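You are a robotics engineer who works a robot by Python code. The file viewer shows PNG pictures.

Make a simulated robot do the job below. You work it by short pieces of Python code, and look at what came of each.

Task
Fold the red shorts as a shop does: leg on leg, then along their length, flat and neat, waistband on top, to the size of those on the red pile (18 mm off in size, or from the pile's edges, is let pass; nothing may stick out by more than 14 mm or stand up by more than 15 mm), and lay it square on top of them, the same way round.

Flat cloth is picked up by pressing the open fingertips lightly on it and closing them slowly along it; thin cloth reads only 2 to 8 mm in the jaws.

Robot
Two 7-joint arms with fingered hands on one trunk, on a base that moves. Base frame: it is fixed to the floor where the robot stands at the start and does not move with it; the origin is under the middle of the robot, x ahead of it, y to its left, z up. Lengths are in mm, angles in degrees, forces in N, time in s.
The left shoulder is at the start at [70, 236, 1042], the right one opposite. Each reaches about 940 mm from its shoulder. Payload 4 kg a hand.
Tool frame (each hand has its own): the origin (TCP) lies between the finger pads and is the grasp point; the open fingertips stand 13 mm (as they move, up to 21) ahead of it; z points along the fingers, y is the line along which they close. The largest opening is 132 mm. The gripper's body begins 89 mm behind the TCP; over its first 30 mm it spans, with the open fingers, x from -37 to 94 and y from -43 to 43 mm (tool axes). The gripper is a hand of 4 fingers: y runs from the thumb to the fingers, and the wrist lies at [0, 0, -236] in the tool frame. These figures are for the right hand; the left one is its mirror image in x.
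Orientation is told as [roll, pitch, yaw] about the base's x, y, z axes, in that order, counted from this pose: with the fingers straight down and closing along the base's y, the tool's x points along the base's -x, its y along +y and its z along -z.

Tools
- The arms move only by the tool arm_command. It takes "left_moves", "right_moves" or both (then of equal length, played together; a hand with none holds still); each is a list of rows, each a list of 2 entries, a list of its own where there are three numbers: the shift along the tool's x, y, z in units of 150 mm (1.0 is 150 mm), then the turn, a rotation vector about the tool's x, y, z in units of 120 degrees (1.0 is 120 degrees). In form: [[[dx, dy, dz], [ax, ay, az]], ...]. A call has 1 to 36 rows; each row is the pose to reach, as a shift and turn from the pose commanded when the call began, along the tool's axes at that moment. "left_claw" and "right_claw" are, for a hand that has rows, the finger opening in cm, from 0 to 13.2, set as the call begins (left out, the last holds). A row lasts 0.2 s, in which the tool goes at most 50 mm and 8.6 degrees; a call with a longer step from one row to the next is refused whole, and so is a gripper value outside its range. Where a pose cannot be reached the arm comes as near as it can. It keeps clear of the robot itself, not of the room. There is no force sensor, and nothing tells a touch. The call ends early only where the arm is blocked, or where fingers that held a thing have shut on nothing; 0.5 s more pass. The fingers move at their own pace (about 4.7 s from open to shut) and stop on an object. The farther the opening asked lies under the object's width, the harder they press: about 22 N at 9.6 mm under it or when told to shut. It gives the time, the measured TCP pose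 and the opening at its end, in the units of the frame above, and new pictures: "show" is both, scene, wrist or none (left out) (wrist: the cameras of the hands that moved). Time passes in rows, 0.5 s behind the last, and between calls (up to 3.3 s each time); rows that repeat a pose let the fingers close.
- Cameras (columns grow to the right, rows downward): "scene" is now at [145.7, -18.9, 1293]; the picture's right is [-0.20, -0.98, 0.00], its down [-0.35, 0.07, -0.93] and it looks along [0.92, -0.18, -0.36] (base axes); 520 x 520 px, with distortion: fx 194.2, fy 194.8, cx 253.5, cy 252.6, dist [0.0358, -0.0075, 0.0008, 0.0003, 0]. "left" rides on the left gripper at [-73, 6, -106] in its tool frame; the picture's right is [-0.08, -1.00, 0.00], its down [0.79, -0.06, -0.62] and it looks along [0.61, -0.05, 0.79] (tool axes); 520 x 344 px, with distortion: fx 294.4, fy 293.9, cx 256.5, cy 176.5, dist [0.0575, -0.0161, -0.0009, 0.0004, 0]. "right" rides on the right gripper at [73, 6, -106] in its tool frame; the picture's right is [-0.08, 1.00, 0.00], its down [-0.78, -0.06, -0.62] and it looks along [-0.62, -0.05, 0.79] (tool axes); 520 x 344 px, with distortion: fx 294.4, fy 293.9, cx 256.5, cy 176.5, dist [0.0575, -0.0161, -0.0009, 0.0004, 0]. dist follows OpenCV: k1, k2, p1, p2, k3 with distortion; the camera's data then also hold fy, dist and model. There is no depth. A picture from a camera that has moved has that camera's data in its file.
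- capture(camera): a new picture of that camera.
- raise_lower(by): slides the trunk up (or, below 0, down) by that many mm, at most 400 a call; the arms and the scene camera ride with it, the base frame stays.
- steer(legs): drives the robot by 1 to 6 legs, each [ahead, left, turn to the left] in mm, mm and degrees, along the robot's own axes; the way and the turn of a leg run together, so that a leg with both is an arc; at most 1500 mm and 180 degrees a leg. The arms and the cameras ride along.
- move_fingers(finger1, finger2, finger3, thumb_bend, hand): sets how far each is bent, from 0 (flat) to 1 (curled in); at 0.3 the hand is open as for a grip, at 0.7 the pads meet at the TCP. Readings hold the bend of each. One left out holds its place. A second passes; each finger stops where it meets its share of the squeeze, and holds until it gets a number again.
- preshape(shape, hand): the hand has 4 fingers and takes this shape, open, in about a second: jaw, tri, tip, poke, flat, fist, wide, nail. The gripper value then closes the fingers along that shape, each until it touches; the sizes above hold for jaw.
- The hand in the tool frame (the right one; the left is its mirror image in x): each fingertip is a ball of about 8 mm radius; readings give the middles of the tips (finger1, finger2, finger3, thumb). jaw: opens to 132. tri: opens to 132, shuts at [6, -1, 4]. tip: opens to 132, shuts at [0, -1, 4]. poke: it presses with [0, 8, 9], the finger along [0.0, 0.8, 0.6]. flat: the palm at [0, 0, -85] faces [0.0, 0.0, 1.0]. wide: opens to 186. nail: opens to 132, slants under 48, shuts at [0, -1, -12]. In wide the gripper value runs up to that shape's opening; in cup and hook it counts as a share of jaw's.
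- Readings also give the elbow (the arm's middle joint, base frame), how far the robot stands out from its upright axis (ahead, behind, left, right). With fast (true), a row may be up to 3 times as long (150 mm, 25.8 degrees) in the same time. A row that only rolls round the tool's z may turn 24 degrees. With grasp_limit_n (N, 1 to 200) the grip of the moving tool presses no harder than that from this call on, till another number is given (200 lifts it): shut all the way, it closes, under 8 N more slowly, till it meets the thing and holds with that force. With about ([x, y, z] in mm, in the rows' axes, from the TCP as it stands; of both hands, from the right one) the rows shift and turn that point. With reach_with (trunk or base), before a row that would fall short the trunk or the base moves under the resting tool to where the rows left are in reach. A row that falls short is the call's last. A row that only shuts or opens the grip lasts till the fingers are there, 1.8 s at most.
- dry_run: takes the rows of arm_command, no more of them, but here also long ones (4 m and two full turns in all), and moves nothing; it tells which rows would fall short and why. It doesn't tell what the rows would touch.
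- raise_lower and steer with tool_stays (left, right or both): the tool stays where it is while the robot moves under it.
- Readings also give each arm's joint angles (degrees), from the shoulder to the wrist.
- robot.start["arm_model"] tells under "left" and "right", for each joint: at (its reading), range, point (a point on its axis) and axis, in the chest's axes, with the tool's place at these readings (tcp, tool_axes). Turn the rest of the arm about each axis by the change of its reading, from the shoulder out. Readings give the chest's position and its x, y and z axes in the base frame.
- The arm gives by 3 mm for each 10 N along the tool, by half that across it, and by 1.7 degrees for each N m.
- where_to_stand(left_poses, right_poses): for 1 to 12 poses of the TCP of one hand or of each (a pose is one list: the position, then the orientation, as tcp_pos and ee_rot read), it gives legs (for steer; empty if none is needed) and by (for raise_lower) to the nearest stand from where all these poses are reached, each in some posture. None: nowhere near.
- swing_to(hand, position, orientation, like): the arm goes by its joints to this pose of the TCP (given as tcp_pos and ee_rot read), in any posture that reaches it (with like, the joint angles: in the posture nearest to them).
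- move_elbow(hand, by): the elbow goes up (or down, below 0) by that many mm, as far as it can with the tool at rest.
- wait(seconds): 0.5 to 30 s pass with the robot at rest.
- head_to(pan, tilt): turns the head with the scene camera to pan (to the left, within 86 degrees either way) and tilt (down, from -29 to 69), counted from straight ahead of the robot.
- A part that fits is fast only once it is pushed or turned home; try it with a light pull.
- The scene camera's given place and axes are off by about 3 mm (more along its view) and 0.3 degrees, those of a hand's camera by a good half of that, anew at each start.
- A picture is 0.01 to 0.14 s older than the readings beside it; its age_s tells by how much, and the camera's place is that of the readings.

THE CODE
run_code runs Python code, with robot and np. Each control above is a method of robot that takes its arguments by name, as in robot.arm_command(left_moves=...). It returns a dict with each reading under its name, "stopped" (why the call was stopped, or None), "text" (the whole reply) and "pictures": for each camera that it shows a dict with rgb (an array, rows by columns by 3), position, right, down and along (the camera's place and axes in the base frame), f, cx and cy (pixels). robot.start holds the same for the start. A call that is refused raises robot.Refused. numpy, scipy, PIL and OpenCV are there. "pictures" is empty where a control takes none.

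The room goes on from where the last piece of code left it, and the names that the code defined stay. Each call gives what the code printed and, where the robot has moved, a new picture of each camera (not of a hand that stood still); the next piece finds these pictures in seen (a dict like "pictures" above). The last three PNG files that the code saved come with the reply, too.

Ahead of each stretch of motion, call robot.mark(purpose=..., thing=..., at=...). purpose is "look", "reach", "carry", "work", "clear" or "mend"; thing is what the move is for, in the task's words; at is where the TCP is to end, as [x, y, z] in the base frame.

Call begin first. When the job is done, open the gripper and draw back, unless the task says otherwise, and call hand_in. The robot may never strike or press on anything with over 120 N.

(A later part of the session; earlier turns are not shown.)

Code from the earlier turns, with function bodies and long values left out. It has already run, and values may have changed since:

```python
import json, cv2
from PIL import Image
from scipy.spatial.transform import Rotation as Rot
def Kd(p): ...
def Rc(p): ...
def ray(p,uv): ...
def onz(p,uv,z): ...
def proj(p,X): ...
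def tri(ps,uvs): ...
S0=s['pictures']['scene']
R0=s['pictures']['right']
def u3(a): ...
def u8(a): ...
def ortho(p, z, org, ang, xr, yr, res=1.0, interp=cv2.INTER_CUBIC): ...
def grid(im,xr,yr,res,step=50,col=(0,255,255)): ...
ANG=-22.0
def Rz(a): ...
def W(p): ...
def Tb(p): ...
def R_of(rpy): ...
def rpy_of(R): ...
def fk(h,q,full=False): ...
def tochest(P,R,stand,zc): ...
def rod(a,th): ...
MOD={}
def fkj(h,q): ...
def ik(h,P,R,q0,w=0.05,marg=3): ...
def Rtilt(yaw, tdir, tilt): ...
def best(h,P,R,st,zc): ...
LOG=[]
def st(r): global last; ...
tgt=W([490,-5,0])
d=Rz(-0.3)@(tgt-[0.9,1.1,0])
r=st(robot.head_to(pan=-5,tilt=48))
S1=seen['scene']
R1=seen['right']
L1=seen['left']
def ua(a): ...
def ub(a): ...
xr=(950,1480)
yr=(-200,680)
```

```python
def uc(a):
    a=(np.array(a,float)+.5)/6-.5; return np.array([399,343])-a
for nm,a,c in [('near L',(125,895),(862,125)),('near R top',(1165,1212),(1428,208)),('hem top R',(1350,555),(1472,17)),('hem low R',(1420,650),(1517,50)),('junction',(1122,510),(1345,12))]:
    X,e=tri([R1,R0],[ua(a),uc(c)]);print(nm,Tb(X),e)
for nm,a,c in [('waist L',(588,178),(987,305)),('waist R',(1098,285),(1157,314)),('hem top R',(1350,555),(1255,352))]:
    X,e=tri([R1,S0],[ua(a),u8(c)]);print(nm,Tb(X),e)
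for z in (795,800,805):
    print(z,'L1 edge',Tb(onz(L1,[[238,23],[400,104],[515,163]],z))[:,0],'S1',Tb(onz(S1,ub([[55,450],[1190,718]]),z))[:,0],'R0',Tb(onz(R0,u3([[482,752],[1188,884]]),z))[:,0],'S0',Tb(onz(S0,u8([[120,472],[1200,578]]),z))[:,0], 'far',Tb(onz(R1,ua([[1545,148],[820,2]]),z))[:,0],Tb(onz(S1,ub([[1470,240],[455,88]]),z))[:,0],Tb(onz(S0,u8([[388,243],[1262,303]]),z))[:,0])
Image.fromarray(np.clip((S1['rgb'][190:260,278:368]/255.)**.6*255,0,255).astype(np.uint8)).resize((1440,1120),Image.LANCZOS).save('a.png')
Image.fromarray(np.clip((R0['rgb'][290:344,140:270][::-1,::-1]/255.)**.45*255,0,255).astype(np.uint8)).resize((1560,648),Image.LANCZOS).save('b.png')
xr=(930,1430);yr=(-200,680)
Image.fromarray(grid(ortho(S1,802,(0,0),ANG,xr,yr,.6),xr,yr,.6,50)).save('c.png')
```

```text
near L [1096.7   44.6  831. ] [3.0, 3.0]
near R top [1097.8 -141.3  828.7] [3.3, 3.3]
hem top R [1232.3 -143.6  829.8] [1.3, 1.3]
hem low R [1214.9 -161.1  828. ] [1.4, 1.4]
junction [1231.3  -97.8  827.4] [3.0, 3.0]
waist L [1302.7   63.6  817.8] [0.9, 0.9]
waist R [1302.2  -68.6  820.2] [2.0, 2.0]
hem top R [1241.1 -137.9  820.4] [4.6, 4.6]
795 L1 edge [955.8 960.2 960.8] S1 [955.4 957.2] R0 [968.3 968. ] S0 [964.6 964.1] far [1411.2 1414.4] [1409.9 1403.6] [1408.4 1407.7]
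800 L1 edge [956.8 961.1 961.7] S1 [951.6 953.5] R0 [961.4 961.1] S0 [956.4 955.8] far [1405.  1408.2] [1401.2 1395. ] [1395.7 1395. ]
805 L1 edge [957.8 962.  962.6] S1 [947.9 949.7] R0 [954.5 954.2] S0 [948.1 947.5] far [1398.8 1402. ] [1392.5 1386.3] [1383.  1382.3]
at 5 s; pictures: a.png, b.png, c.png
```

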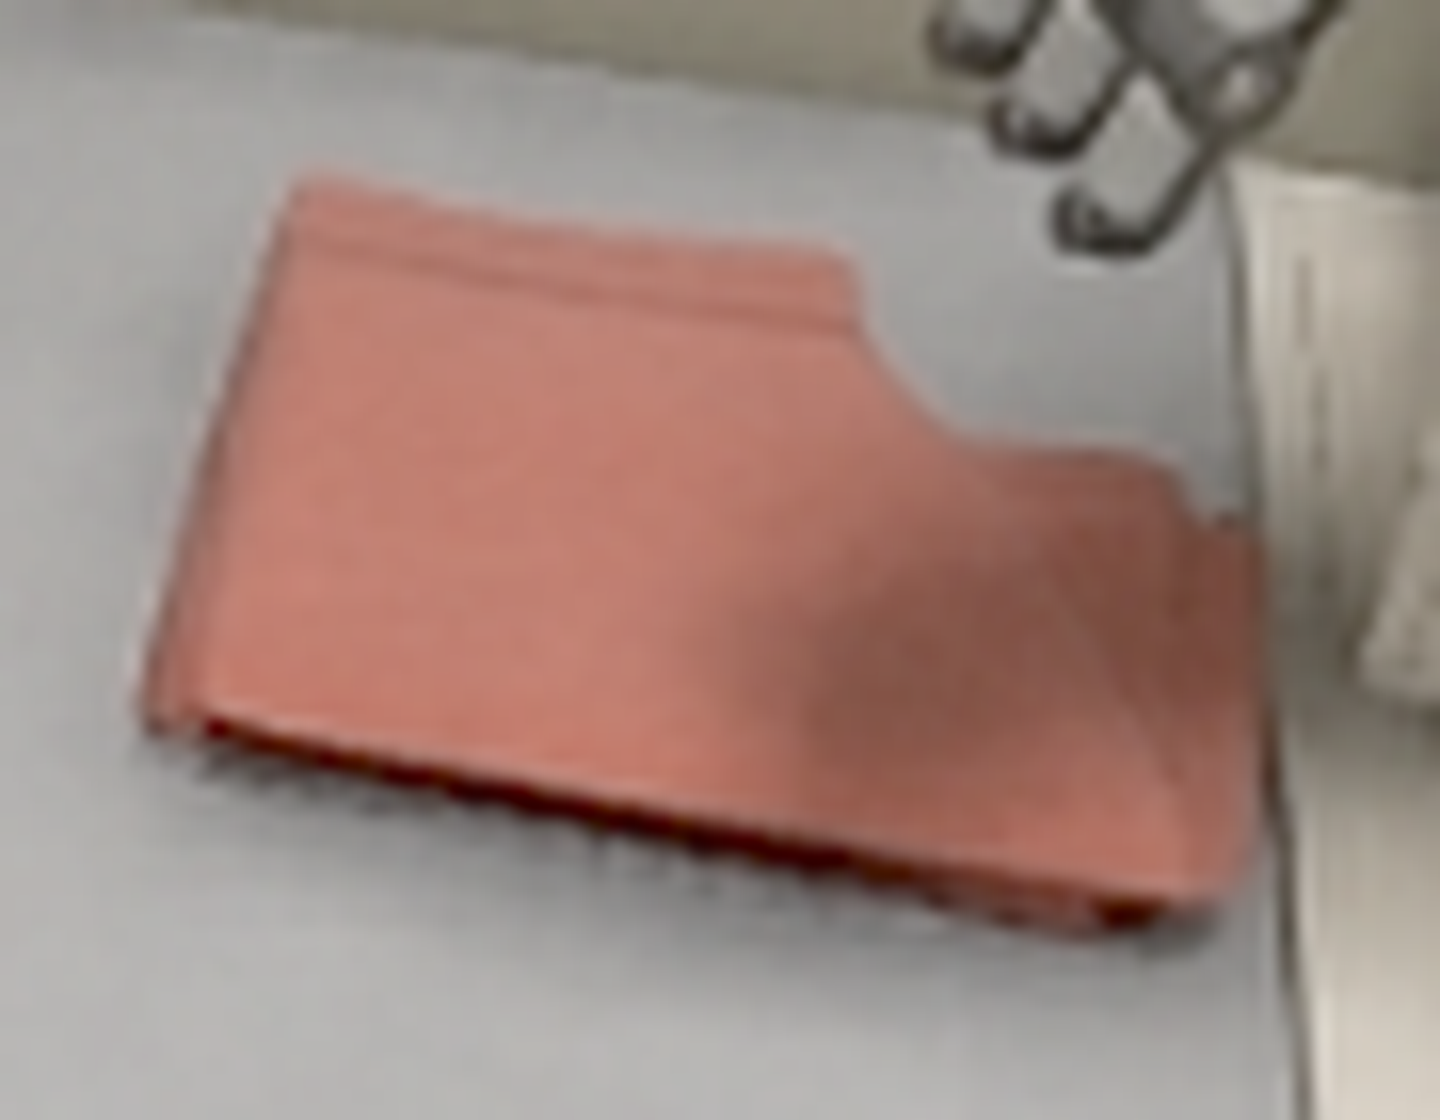

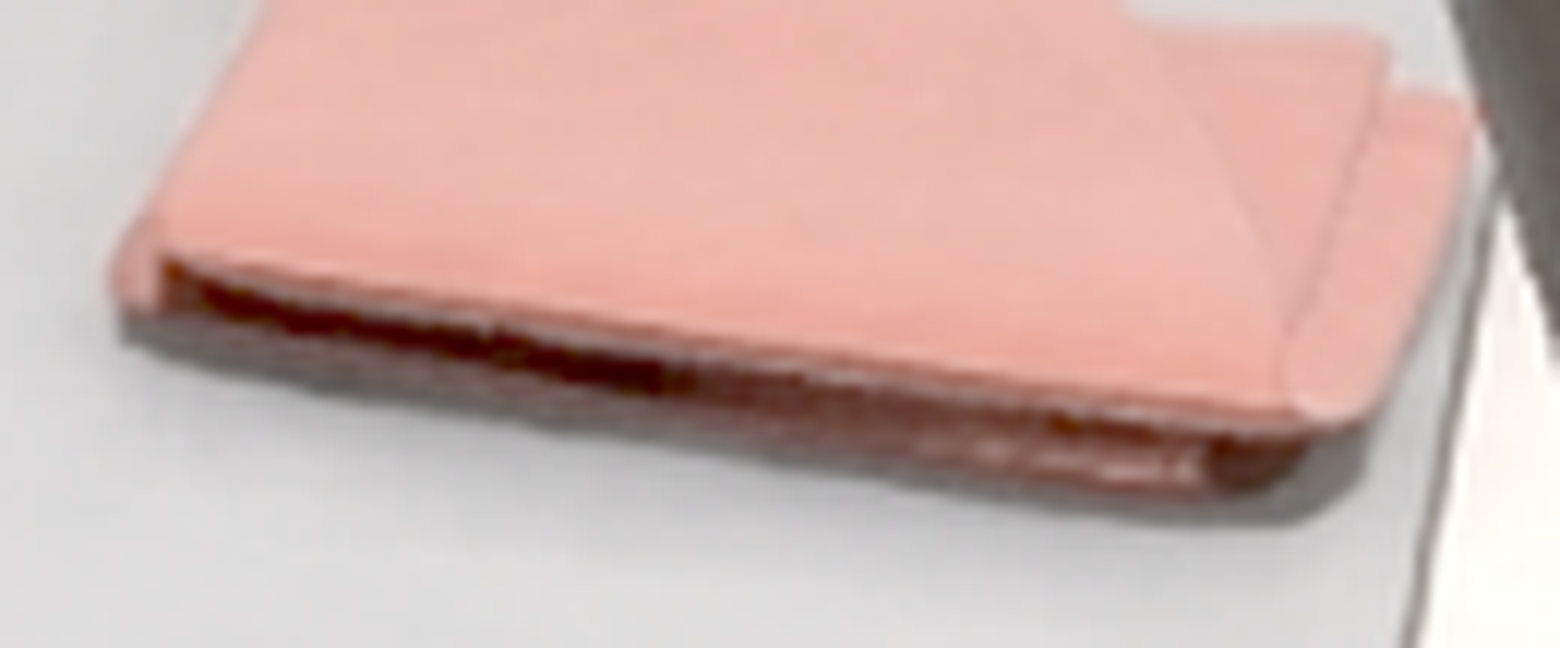

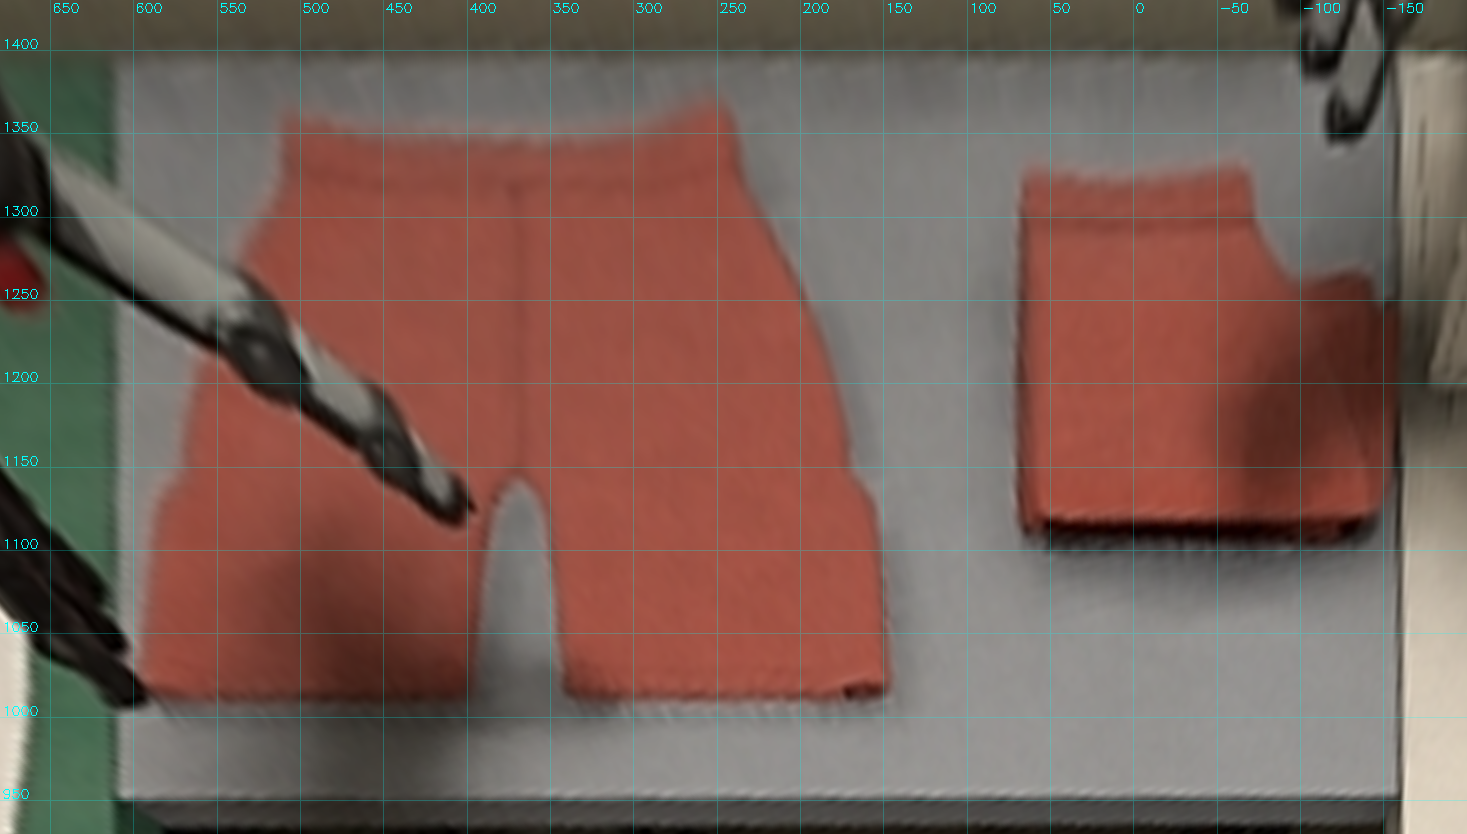

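```python
from scipy.optimize import minimize
def ikm(h,P,R,q0):
    # IK that prefers the middle of the ranges
    rg=MOD[h][5];mid=rg.mean(1);half=(rg[:,1]-rg[:,0])/2
    q,e,a=ik(h,P,R,q0,marg=1)
    if e>1: return q,e,-1
    def mar(q): return np.minimum(q-rg[:,0],rg[:,1]-q)
    for it in range(25):
        p,r,J,_=fkj(h,q);nv=np.linalg.svd(J)[2][-1]
        m=mar(q);g=np.exp(-m/6)*np.sign(q-mid);g[6]*=.3
        stp=-nv*np.sign(nv@g)*3
        c0=np.exp(-m/6).sum()
        q2=q+stp
        for k in range(2):
            p,r,J,_=fkj(h,q2);q2=q2-np.linalg.pinv(J)@np.r_[p-P,300*Rot.from_matrix(r@R.T).as_rotvec()]
        if np.exp(-mar(q2)/6).sum()>=c0:break
        q=q2
    return q,e,mar(q).min()
fam={'up':[110,10,-125,60,-60,35,0],'low':[50,10,-10,55,0,-100,0]}
def evalpath(h,poses,stand,zc,f):
    res=[]
    for q7 in (-100,0,100):
        q=np.array(fam[f],float);q[6]=q7;out=[]
        for P,R in poses:
            Pc,Rc_=tochest(P,R,stand,zc);q,e,m=ikm(h,Pc,Rc_,q);out.append((q.round().astype(int).tolist(),round(e),round(m)))
        res.append(out)
        if max(o[1] for o in out)==0:break
    return min(res,key=lambda o:sum(x[1] for x in o))
PL=lambda y:[(P,R_of([0,0,y])) for P in [(1048,575,818),(1048,370,990),(1048,170,828)]]
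PR=[(P,R_of([0,0,0])) for P in [(1315,490,818),(1315,370,905),(1315,250,828)]]
for hd in (42,48,54):
  for zc in (1100,1200):
    stand=(705,35,hd)
    for f in fam:
        print(hd,zc,f,'R',evalpath('right',PR,stand,zc,f))
        print(hd,zc,f,'L',evalpath('left',PL(180),stand,zc,f))
```

```text
42 1100 up R [([99, -11, -146, 26, -60, 54, 92], 24, -1), ([116, 5, -135, 53, -71, 46, 87], 0, 12), ([117, 30, -129, 85, -66, 25, 95], 0, 18)]
42 1100 up L [([113, 19, -128, 79, -64, 27, 17], 0, 19), ([141, 8, -122, 100, -59, 46, 48], 0, 25), ([119, -11, -107, 105, -61, 21, 76], 0, 12)]
42 1100 low R [([80, -14, -2, 12, 3, -92, -37], 2, -1), ([89, -13, -24, 3, 83, -114, -117], 23, -1), ([81, -4, -24, 3, 83, -114, -126], 75, -1)]
42 1100 low L [([38, -4, -5, 83, 0, -114, -125], 59, -1), ([24, -12, -25, 117, 0, -114, -104], 140, -1), ([10, -13, -52, 114, 0, -114, -79], 77, -1)]
42 1200 up R [([89, -12, -146, 21, -54, 48, 95], 28, -1), ([106, 8, -131, 55, -67, 35, 90], 0, 16), ([103, 31, -125, 81, -63, 15, 93], 0, 21)]
42 1200 up L [([100, 19, -125, 74, -62, 18, 14], 0, 22), ([128, 9, -121, 104, -58, 31, 51], 0, 26), ([101, -13, -110, 100, -66, 7, 71], 0, 10)]
42 1200 low R [([72, -13, -4, 10, 1, -82, -35], 11, -1), ([84, -14, 5, 3, 83, -84, -117], 15, -1), ([76, -6, 14, 3, 83, -76, -126], 59, -1)]
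42 1200 low L [([33, -4, -6, 82, 0, -114, -125], 7, -1), ([18, -9, -26, 115, 0, -114, -104], 101, -1), ([9, -12, -52, 106, 0, -114, -79], 35, -1)]
48 1100 up R [([99, -5, -146, 26, -64, 54, 89], 13, -1), ([120, 16, -135, 64, -71, 41, 91], 0, 12), ([119, 40, -130, 92, -69, 21, 96], 0, 15)]
48 1100 up L [([111, 9, -128, 71, -64, 31, 14], 0, 19), ([139, 2, -119, 94, -59, 47, 45], 0, 25), ([115, -17, -103, 99, -66, 21, 70], 0, 6)]
48 1100 low R [([73, -10, -10, 24, 41, -100, -70], 0, 13), ([88, -6, -24, 3, 83, -114, -118], 47, -1), ([80, 3, -22, 3, 83, -114, -127], 96, -1)]
48 1100 low L [([44, -9, -9, 74, 0, -114, -125], 49, -1), ([30, -18, -28, 107, 0, -114, -105], 140, -1), ([12, -17, -55, 108, 0, -114, -81], 76, -1)]
48 1200 up R [([89, -6, -146, 22, -56, 49, 93], 15, -1), ([109, 19, -130, 65, -67, 30, 94], 0, 17), ([104, 41, -124, 88, -65, 11, 94], 0, 19)]
48 1200 up L [([99, 9, -125, 65, -62, 21, 11], 0, 22), ([128, 2, -120, 98, -57, 34, 48], 0, 25), ([97, -18, -107, 94, -71, 5, 64], 0, 5)]
48 1200 low R [([65, -5, -2, 25, -15, -90, -22], 0, 18), ([76, 3, 25, 14, -83, -114, 33], 32, -1), ([55, 6, 32, 37, -83, -114, 18], 90, -1)]
48 1200 low L [([37, -7, -12, 75, 5, -113, -128], 0, 2), ([22, -14, -30, 107, 0, -114, -105], 100, -1), ([10, -16, -55, 101, 0, -114, -81], 32, -1)]
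54 1100 up R [([100, 1, -146, 26, -69, 54, 85], 2, -1), ([123, 27, -134, 72, -73, 36, 93], 0, 11), ([122, 50, -132, 97, -72, 18, 96], 0, 12)]
54 1100 up L [([109, -1, -128, 61, -65, 35, 9], 0, 19), ([139, -6, -118, 88, -57, 50, 42], 0, 17), ([113, -22, -100, 94, -70, 20, 64], 0, 1)]
54 1100 low R [([59, 0, -2, 52, 3, -112, -38], 0, 3), ([61, 5, 3, 56, 0, -114, -42], 109, -1), ([21, 6, 15, 107, 0, -114, -52], 75, -1)]
54 1100 low L [([49, -14, -12, 66, 0, -114, -125], 34, -1), ([35, -22, -33, 97, 4, -114, -108], 137, -1), ([13, -22, -58, 102, 0, -114, -83], 74, -1)]
54 1200 up R [([89, 0, -146, 22, -59, 50, 91], 3, -1), ([111, 30, -130, 74, -67, 26, 96], 0, 17), ([106, 51, -126, 93, -66, 9, 95], 0, 18)]
54 1200 up L [([97, -2, -126, 55, -63, 26, 6], 0, 21), ([126, -5, -116, 91, -59, 35, 44], 0, 18), ([86, -22, -98, 87, -83, -3, 55], 1, -1)]
54 1200 low R [([61, -4, -6, 32, 45, -95, -74], 0, 19), ([81, 0, -10, 3, 83, -101, -118], 45, -1), ([74, 8, 5, 3, 83, -89, -128], 87, -1)]
54 1200 low L [([41, -11, -20, 67, 15, -110, -136], 0, 5), ([27, -19, -33, 98, 0, -114, -106], 98, -1), ([11, -19, -59, 96, 0, -114, -83], 29, -1)]
at 5 s; pictures: none, as the robot has not moved
```

```python
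for hd in (57,61):
  for zc in (1060,1120):
    stand=(712,35,hd)
    print(hd,zc,'R',evalpath('right',[(P,R_of([0,0,0])) for P in [(1308,488,818),(1308,370,905),(1308,250,828)]],stand,zc,'up'))
    print(hd,zc,'L',evalpath('left',[((1048,575,818),R_of([0,0,180])),((1048,370,990),R_of([0,0,180])),((1048,175,828),Rtilt(180,0,10)),((1048,175,828),Rtilt(180,-90,10)),((1048,175,828),Rtilt(180,-90,20))],stand,zc,'up'))
for hd in (0,12,24):
  for zc in (1120,1200):
    stand=(712,35,hd)
    print(hd,zc,'R',evalpath('right',[(P,R_of([0,0,-90])) for P in [(1140,195,822),(1200,100,1060),(1310,-110,1050),(1100,-110,850)]],stand,zc,'up'))
    print(hd,zc,'L',evalpath('left',[(P,R_of([0,0,90])) for P in [(1140,340,822),(1200,245,1060),(1310,35,1050),(1100,35,850)]],stand,zc,'up'))
```

```text
57 1060 R [([107, 9, -138, 39, -73, 46, 87], 0, 9), ([129, 30, -136, 77, -75, 38, 95], 0, 9), ([132, 53, -136, 102, -75, 21, 99], 0, 9)]
57 1060 L [([113, -6, -129, 58, -66, 41, 7], 0, 17), ([143, -9, -117, 83, -59, 56, 37], 0, 14), ([121, -17, -97, 105, -62, 15, 70], 0, 6), ([118, -16, -100, 96, -59, 30, 62], 0, 7), ([112, -10, -100, 96, -55, 32, 59], 0, 13)]
57 1120 R [([101, 10, -134, 39, -70, 39, 88], 0, 13), ([123, 34, -133, 80, -72, 31, 98], 0, 12), ([121, 56, -131, 102, -72, 14, 99], 0, 12)]
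57 1120 L [([106, -5, -128, 57, -64, 35, 8], 0, 18), ([136, -7, -115, 87, -59, 47, 40], 0, 16), ([109, -19, -99, 104, -67, 5, 67], 0, 4), ([107, -17, -101, 94, -64, 20, 58], 0, 6), ([103, -12, -102, 95, -58, 24, 55], 0, 11)]
61 1060 R [([111, 18, -136, 50, -72, 40, 91], 0, 11), ([132, 37, -138, 82, -77, 35, 96], 0, 7), ([136, 60, -139, 105, -78, 19, 99], 0, 6)]
61 1060 L [([112, -13, -131, 50, -66, 46, 4], 0, 10), ([143, -13, -117, 79, -59, 58, 35], 0, 10), ([121, -21, -96, 103, -62, 15, 67], 0, 2), ([117, -20, -98, 92, -62, 30, 58], 0, 3), ([112, -15, -99, 93, -56, 33, 56], 0, 8)]
61 1120 R [([104, 20, -132, 50, -69, 34, 92], 0, 15), ([125, 40, -134, 84, -74, 28, 99], 0, 10), ([124, 63, -133, 105, -75, 12, 99], 0, 9)]
61 1120 L [([105, -13, -130, 49, -65, 39, 4], 0, 10), ([135, -12, -114, 83, -60, 48, 37], 0, 11), ([104, -22, -96, 100, -72, 2, 62], 0, 1), ([106, -21, -99, 91, -66, 20, 54], 0, 2), ([102, -16, -100, 91, -60, 25, 51], 0, 7)]
0 1120 R [([98, -18, -99, 67, -83, 15, 171], 24, -1), ([136, -4, -111, 78, -77, 50, 169], 0, 3), ([137, 9, -136, 74, -71, 54, 144], 0, 11), ([103, 42, -98, 126, -83, 11, 171], 21, -1)]
0 1120 L [([124, 56, -130, 124, -71, 9, -28], 0, 13), ([151, 28, -134, 104, -70, 48, -26], 0, 13), ([134, -10, -136, 60, -67, 63, -26], 0, 11), ([123, 8, -116, 119, -56, 19, 20], 0, 25)]
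0 1200 R [([84, -16, -97, 67, -83, -1, 171], 15, -1), ([121, -1, -102, 82, -83, 33, 171], 3, -1), ([129, 15, -130, 81, -69, 41, 150], 0, 15), ([88, 41, -96, 124, -83, -4, 171], 14, -1)]
0 1200 L [([108, 57, -127, 119, -66, -1, -31], 0, 18), ([142, 33, -131, 111, -68, 36, -21], 0, 16), ([127, -5, -129, 68, -64, 50, -19], 0, 18), ([110, 6, -119, 116, -58, 7, 17], 0, 26)]
12 1120 R [([120, -6, -123, 98, -50, 25, -154], 0, 17), ([152, 5, -134, 98, -45, 57, -167], 0, 5), ([156, 22, -146, 110, -50, 40, -171], 73, -1), ([132, 47, -130, 142, -64, 11, -170], 0, 2)]
12 1120 L [([119, 37, -127, 114, -64, 14, -30], 0, 20), ([145, 13, -130, 93, -65, 52, -30], 0, 17), ([139, -22, -146, 59, -24, 74, 4], 7, -1), ([120, -4, -111, 109, -58, 22, 11], 0, 19)]
12 1200 R [([108, -7, -125, 94, -52, 16, -157], 0, 15), ([142, 8, -130, 103, -48, 44, -165], 0, 7), ([147, 23, -146, 112, -49, 32, -171], 63, -1), ([127, 36, -146, 139, -48, -2, -171], 1, -1)]
12 1200 L [([105, 38, -124, 110, -63, 4, -33], 0, 21), ([137, 17, -127, 99, -62, 40, -24], 0, 20), ([129, -22, -138, 58, -47, 62, -13], 4, -1), ([107, -6, -114, 105, -61, 10, 8], 0, 17)]
24 1120 R [([119, 10, -123, 109, -55, 19, -149], 0, 23), ([153, 20, -133, 107, -59, 51, -168], 0, 4), ([162, 40, -146, 120, -68, 33, -171], 79, -1), ([121, 66, -117, 143, -83, 13, -171], 26, -1)]
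24 1120 L [([116, 20, -124, 102, -61, 19, -34], 0, 23), ([142, -2, -127, 80, -62, 58, -35], 0, 20), ([139, -22, -128, 62, -37, 63, -8], 43, -1), ([117, -15, -106, 98, -64, 23, 1], 0, 8)]
24 1200 R [([107, 9, -124, 105, -56, 9, -152], 0, 20), ([142, 25, -129, 113, -60, 38, -164], 0, 8), ([152, 42, -146, 122, -66, 24, -171], 67, -1), ([94, 68, -105, 143, -83, -7, -171], 12, -1)]
24 1200 L [([104, 19, -123, 98, -60, 10, -37], 0, 24), ([133, 1, -123, 86, -61, 45, -30], 0, 23), ([124, -22, -116, 59, -61, 45, -25], 40, -1), ([103, -17, -108, 94, -67, 11, -3], 0, 6)]
at 5 s; pictures: none, as the robot has not moved
```

```python
from scipy.spatial.transform import Slerp
def poseT(r,h): return Tb(r[h+'_tcp_pos']),Rz(-ANG)@R_of(r[h+'_ee_rot'])
def rows_from(P0,R0_,poses):
    return [[(R0_.T@(np.array(P,float)-P0)/150).tolist(),(np.degrees(Rot.from_matrix(R0_.T@R).as_rotvec())/120).tolist()] for P,R in poses]
def standT(r):
    b=r['robot x, y, heading'];p=Tb([b[0],b[1],0]);return (p[0],p[1],b[2]-ANG)
def equiv(P,R,stand,dz):
    cur=standT(last);Pc,Rc_=tochest(P,R,stand,0);M=Rz(cur[2]);return M@Pc+[cur[0],cur[1],-dz],M@Rc_
stand=(712,35,57)
for h,path in [('right',[((1290,470,900),0),((1308,488,818),0),((1308,370,905),0),((1308,250,828),0)]),('left',[((1048,575,900),100),((1048,575,870),180),((1048,575,818),180),((1048,370,990),180),((1048,175,828),180)]),('left',[((1048,575,870),0),((1048,575,818),0),((1048,370,990),0),((1048,175,828),0)])]:
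    P0,R0_=poseT(last,h)
    rows=rows_from(P0,R0_,[equiv(P,R_of([0,0,y]),stand,70) for P,y in path])
    print(h,robot.dry_run(**{h+'_moves':rows})['text'])
qa=np.array(last['right_joint angles']);Pc,Rc_=tochest((1295,470,930),R_of([0,0,0]),stand,1112)
qb,e,m=ikm('right',Pc,Rc_,np.array([110,15,-134,45,-70,39,88.]));print(qb,e,m)
for f in np.linspace(0,1,9):
    p,r,J,pts=fkj('right',qa+(qb-qa)*f);print(p,r[:,2].round(2).tolist(),pts[3])
```

```text
right right hand would fall short: row 1, 2, 3 (row 1: joint 2, 5 at its end (1 is at the shoulder); short by 150.0 mm and 32.0 degrees; another posture of the arm reaches the last pose; with reach_with the robot looks for a place from which the rows are in reach)
right fingertips at the last pose, as now bent (base frame): [[1002.0, -516.0, 754.0], [1014.0, -535.0, 754.0], [1027.0, -554.0, 754.0], [889.0, -615.0, 755.0]]
left left hand would fall short: row 5 (row 5: the arm would meet the robot's body; short by 8.0 mm and 0.0 degrees; another posture of the arm reaches the last pose; with reach_with the robot looks for a place from which the rows are in reach)
left fingertips at the last pose, as now bent (base frame): [[674.0, -417.0, 754.0], [686.0, -436.0, 754.0], [698.0, -456.0, 754.0], [812.0, -355.0, 755.0]]
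left left hand would fall short: row 4 (row 4: the arm would meet the robot's body; short by 41.0 mm and 0.0 degrees; another posture of the arm reaches the last pose; with reach_with the robot looks for a place from which the rows are in reach)
left fingertips at the last pose, as now bent (base frame): [[823.0, -376.0, 754.0], [811.0, -356.0, 754.0], [798.0, -337.0, 754.0], [684.0, -437.0, 755.0]]
[ 116.6   12.2 -138.1   50.   -75.2   46.4   89.5] 0.005478127209179541 8.794798739273787
[ 499.2 -323.9  -25.8] [0.01, -0.0, -1.0] [ 213.1 -413.   262.3]
[ 465.5 -481.9  -18.1] [0.17, 0.19, -0.97] [ 123.4 -498.3  222.2]
[ 425.8 -564.   -94.4] [0.29, 0.41, -0.87] [  72.5 -557.   134.6]
[ 428.7 -549.2 -207.4] [0.31, 0.62, -0.72] [  80.8 -582.1   32.2]
[ 470.1 -457.1 -297. ] [0.2, 0.78, -0.59] [ 144.6 -571.7  -46.5]
[ 517.7 -338.5 -337.8] [0.0, 0.83, -0.56] [ 238.8 -529.1  -73.3]
[ 558.3 -249.9 -338.4] [-0.18, 0.71, -0.68] [ 328.3 -461.7  -40.7]
[ 610.3 -224.1 -298.2] [-0.21, 0.42, -0.88] [ 382.2 -378.5   37.8]
[ 682.3 -252.  -182. ] [-0.0, 0.0, -1.0] [ 383.9 -287.9  135.2]
at 5 s; pictures: scene
```

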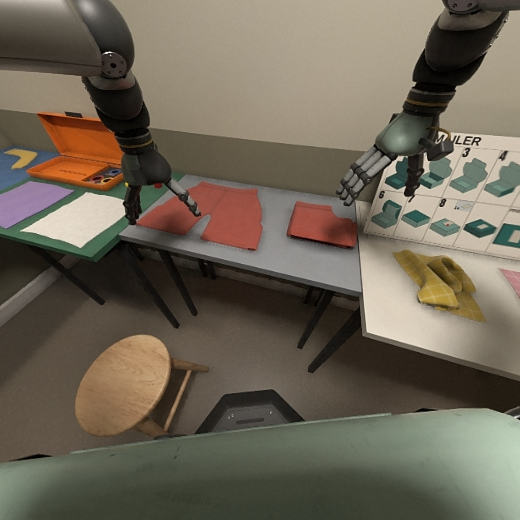

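```python
robot.mark(purpose='reach',thing='red shorts',at=W([1290,470,960]).tolist())
r=st(robot.raise_lower(by=70))
r=st(robot.steer(legs=[[0,0,35.3]]))
S2=r['pictures']['scene']
P,R=equiv((1285,470,975),R_of([0,0,0]),stand,0);print(P)
Pc,Rc_=tochest((1285,470,975),R_of([0,0,0]),stand,1112)
qb,e,m=ikm('right',Pc,Rc_,np.array([110,15,-134,45,-70,39,88.]));print(qb,e,m)
try:
    r=st(robot.swing_to(hand='right',position=W(P).tolist(),orientation=rpy_of(Rz(ANG)@R).tolist(),like=qb.tolist()))
except robot.Refused as ex: print('refused',ex)
```

```text
t 6.2 stopped None base [450.2, -189.9, -0.3] [488.6  -7.4] chest z 1111.7
  left T [ 943.   359.7 1020.3] rpyT [-0.4  0.3 22.2] open 131.8 q [138, 22, -128, 90, -75, 44, -120]
  right T [1081.6 -121.7 1080.8] rpyT [-0.   0.1 21.5] open 131.8 q [-25, 146, 37, 94, -82, 48, 39]
t 8.5 stopped None base [449.8, -190.5, 35.2] [488.4  -8.1] chest z 1111.7
  left T [ 647.8  552.4 1021.5] rpyT [-0.4  0.2 57.4] open 131.8 q [138, 22, -128, 90, -75, 44, -120]
  right T [1038.6  238.4 1081.9] rpyT [ 0.   0.  56.7] open 131.8 q [-25, 146, 37, 94, -82, 48, 39]
[1059.9  428.9  975. ]
[ 121.2    9.2 -142.6   49.1  -76.8   53.2   88.2] 0.027003111124620265 4.356861273713463
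t 15.9 stopped None base [449.9, -190.4, 35.2] [488.5  -8. ] chest z 1112.6
  left T [ 647.2  552.9 1021.4] rpyT [-0.4  0.2 57.4] open 131.8 q [138, 22, -127, 90, -75, 44, -120]
  right T [1060.1  428.5  974.8] rpyT [-0.1  0.1  0.4] open 131.8 q [125, 10, -144, 56, -71, 54, 94]
at 16 s; pictures: scene, right, left
```

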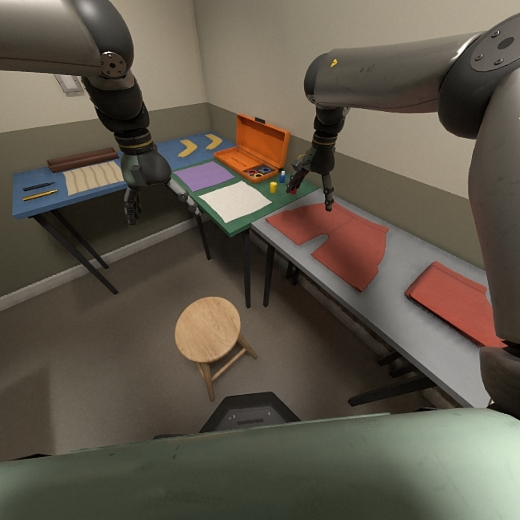

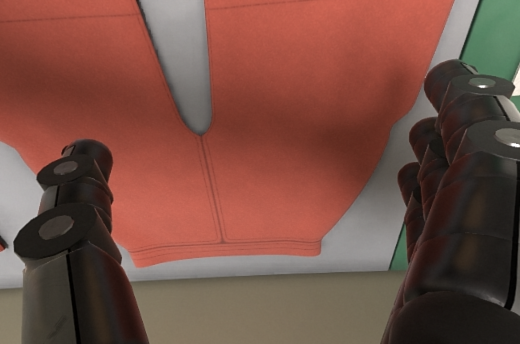

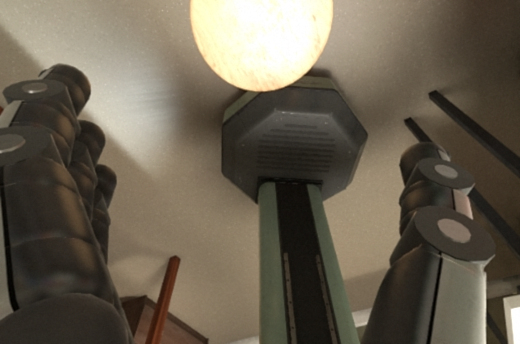

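```python
S3=seen['scene'];R3=seen['right'];L3=seen['left']
xr=(980,1430);yr=(120,640)
Image.fromarray(grid(ortho(R3,803,(0,0),ANG,xr,yr,.35),xr,yr,.35,20)).save('a.png')
xr=(300,1150);yr=(-350,750)
Image.fromarray(grid(ortho(S3,0,(0,0),ANG,xr,yr,1),xr,yr,1,100)).save('b.png')
Image.fromarray(R3['rgb'][::-1,::-1]).resize((1560,1032),Image.LANCZOS).save('c.png')
```

```text
at 16 s; pictures: a.png, b.png, c.png
```

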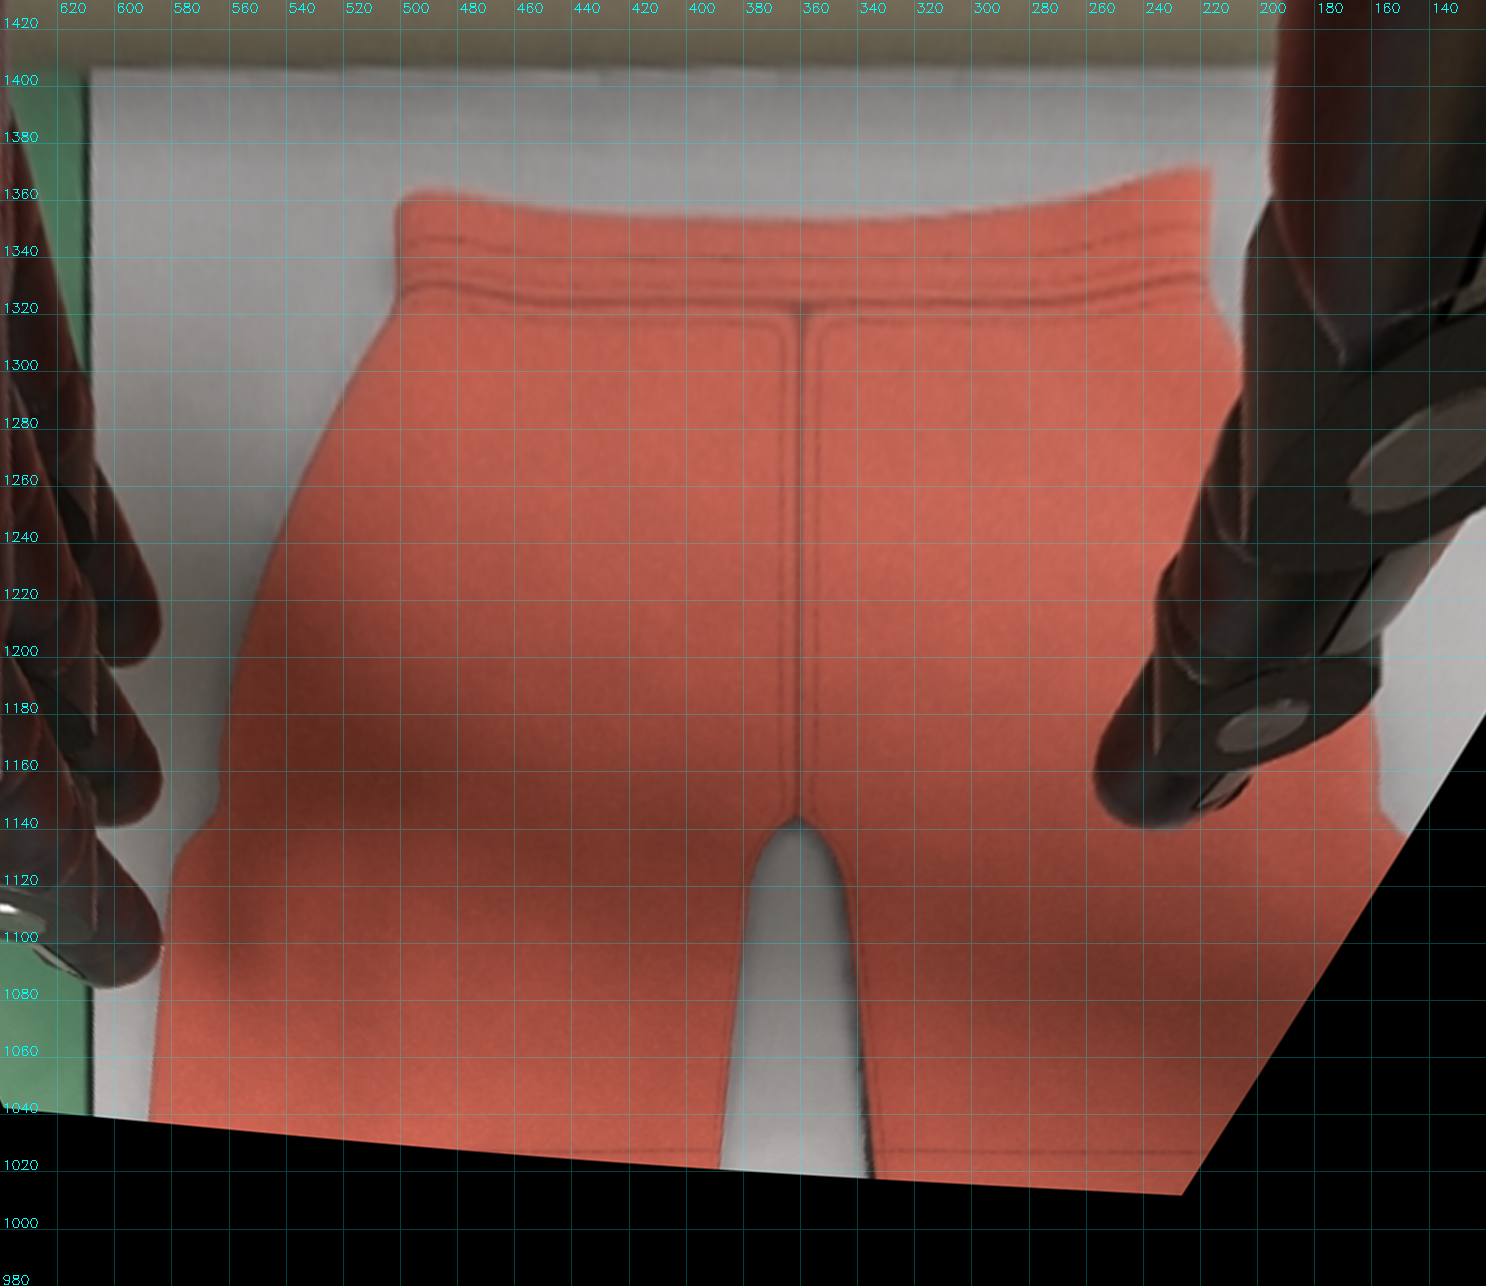

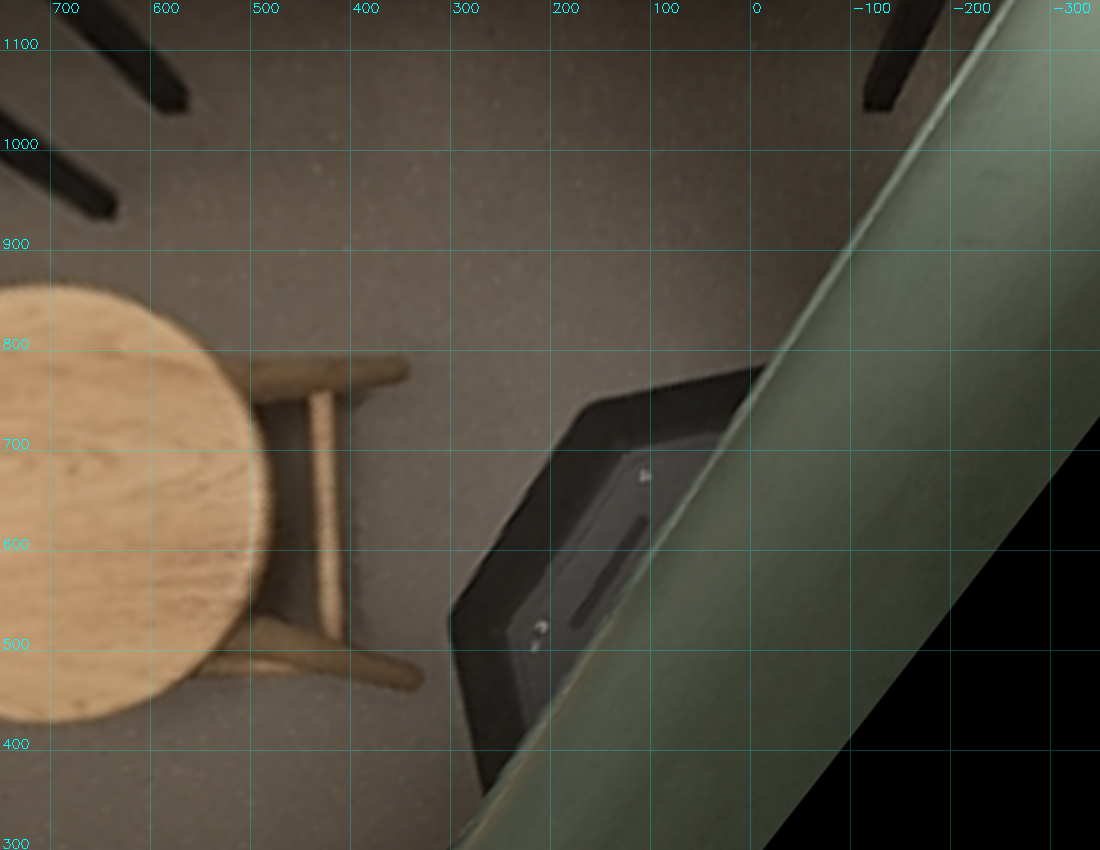

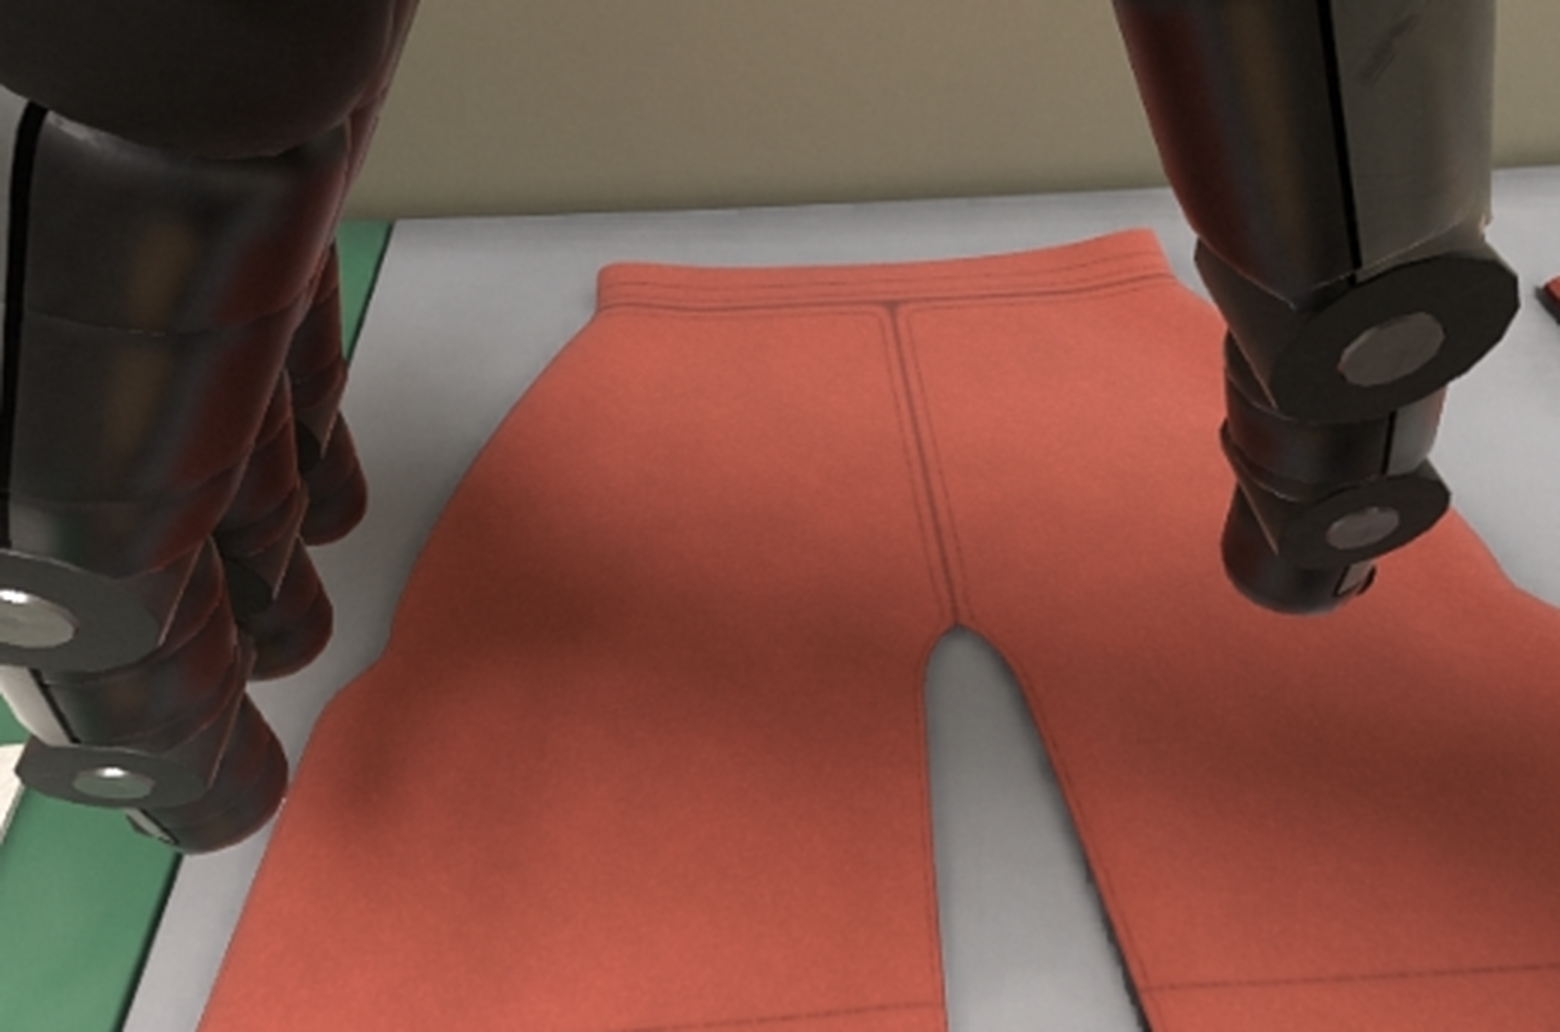

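```python
cur=standT(last);d=Rz(cur[2]).T@np.array([712-cur[0],33-cur[1],0]);print(d)
robot.mark(purpose='reach',thing='red shorts',at=W([1284,470,975]).tolist())
r=st(robot.steer(legs=[[float(d[0]),float(d[1]),0]]))
r=st(robot.head_to(pan=-38,tilt=52))
```

```text
[ 155.6 -165.7    0. ]
t 18.2 stopped None base [676.2, -241.3, 34.9] [717.4  29.6] chest z 1112.5
  left T [ 870.6  594.4 1021.4] rpyT [-0.4  0.2 57.4] open 131.8 q [138, 22, -127, 90, -75, 44, -120]
  right T [1283.6  470.4  975.1] rpyT [-0.1  0.1 -0. ] open 131.8 q [124, 10, -144, 55, -72, 54, 94]
t 19.6 stopped None base [676.1, -241.3, 34.9] [717.3  29.5] chest z 1112.5
  left T [ 870.6  594.5 1021.3] rpyT [-0.4  0.2 57.4] open 131.8 q [138, 22, -127, 90, -75, 44, -120]
  right T [1283.6  470.6  974.8] rpyT [-0.1  0.1  0.1] open 131.8 q [124, 10, -144, 55, -72, 54, 94]
at 20 s; pictures: scene, right, left
```

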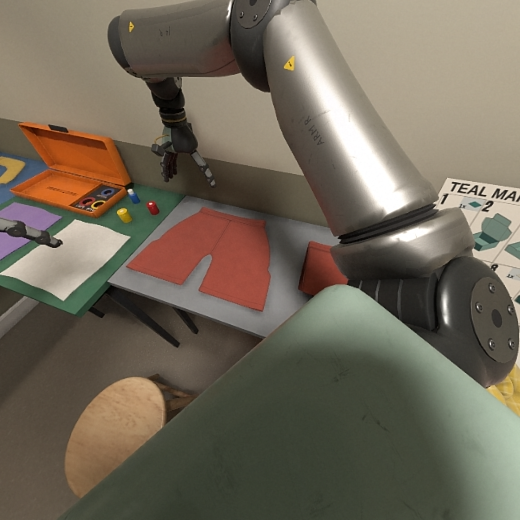

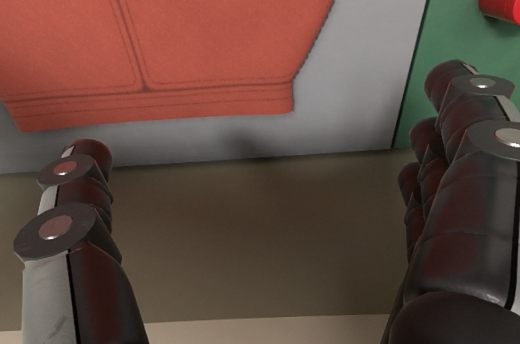

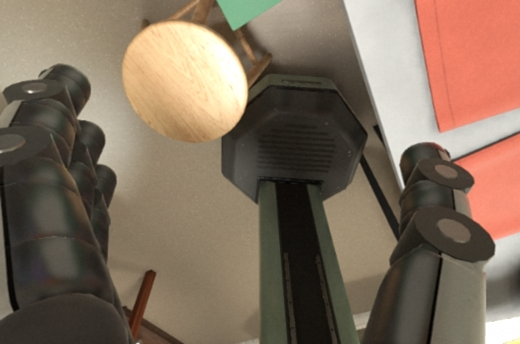

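```python
S4=seen['scene'];R4=seen['right'];L4=seen['left']
def sweep(pa,pb,xr,yr,zs,res=.5):
    out=[]
    for z in zs:
        A=cv2.cvtColor(ortho(pa,z,(0,0),ANG,xr,yr,res),cv2.COLOR_RGB2GRAY).astype(np.float32)
        B=cv2.cvtColor(ortho(pb,z,(0,0),ANG,xr,yr,res),cv2.COLOR_RGB2GRAY).astype(np.float32)
        f=lambda I:cv2.GaussianBlur(I,(0,0),1.2/res)-cv2.GaussianBlur(I,(0,0),5/res)
        A=f(A);B=f(B);out.append((A*B).sum()/np.sqrt((A*A).sum()*(B*B).sum()))
    i=int(np.argmax(out));return zs[i],round(float(out[i]),2)
zs=np.arange(785,830,.5)
print('T junction',sweep(R3,R4,(1300,1345),(335,390),zs))
print('band edge mid',sweep(R3,R4,(1340,1375),(335,420),zs))
print('band corner L',sweep(R3,R4,(1310,1375),(470,520),zs))
print('band corner R',sweep(R3,R4,(1310,1375),(212,260),zs))
print('table far',sweep(R3,R4,(1385,1425),(480,598),zs))
xr=(1220,1430);yr=(180,640)
Image.fromarray(np.vstack([grid(ortho(p,803,(0,0),ANG,xr,yr,.33),xr,yr,.33,20) for p in (R3,R4)])).save('a.png')
xr=(930,1430);yr=(60,680)
Image.fromarray(grid(ortho(S4,802,(0,0),ANG,xr,yr,.5),xr,yr,.5,50)).save('b.png')
xr=(930,1130);yr=(100,600)
Image.fromarray(np.vstack([grid(ortho(p,802,(0,0),ANG,xr,yr,.36),xr,yr,.36,20) for p in (L4,L1)])).save('c.png')
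```

```text
T junction (np.float64(813.5), 0.87)
band edge mid (np.float64(811.0), 0.89)
band corner L (np.float64(804.0), 0.42)
band corner R (np.float64(829.5), 0.09)
table far (np.float64(810.5), 0.9)
at 20 s; pictures: a.png, b.png, c.png
```

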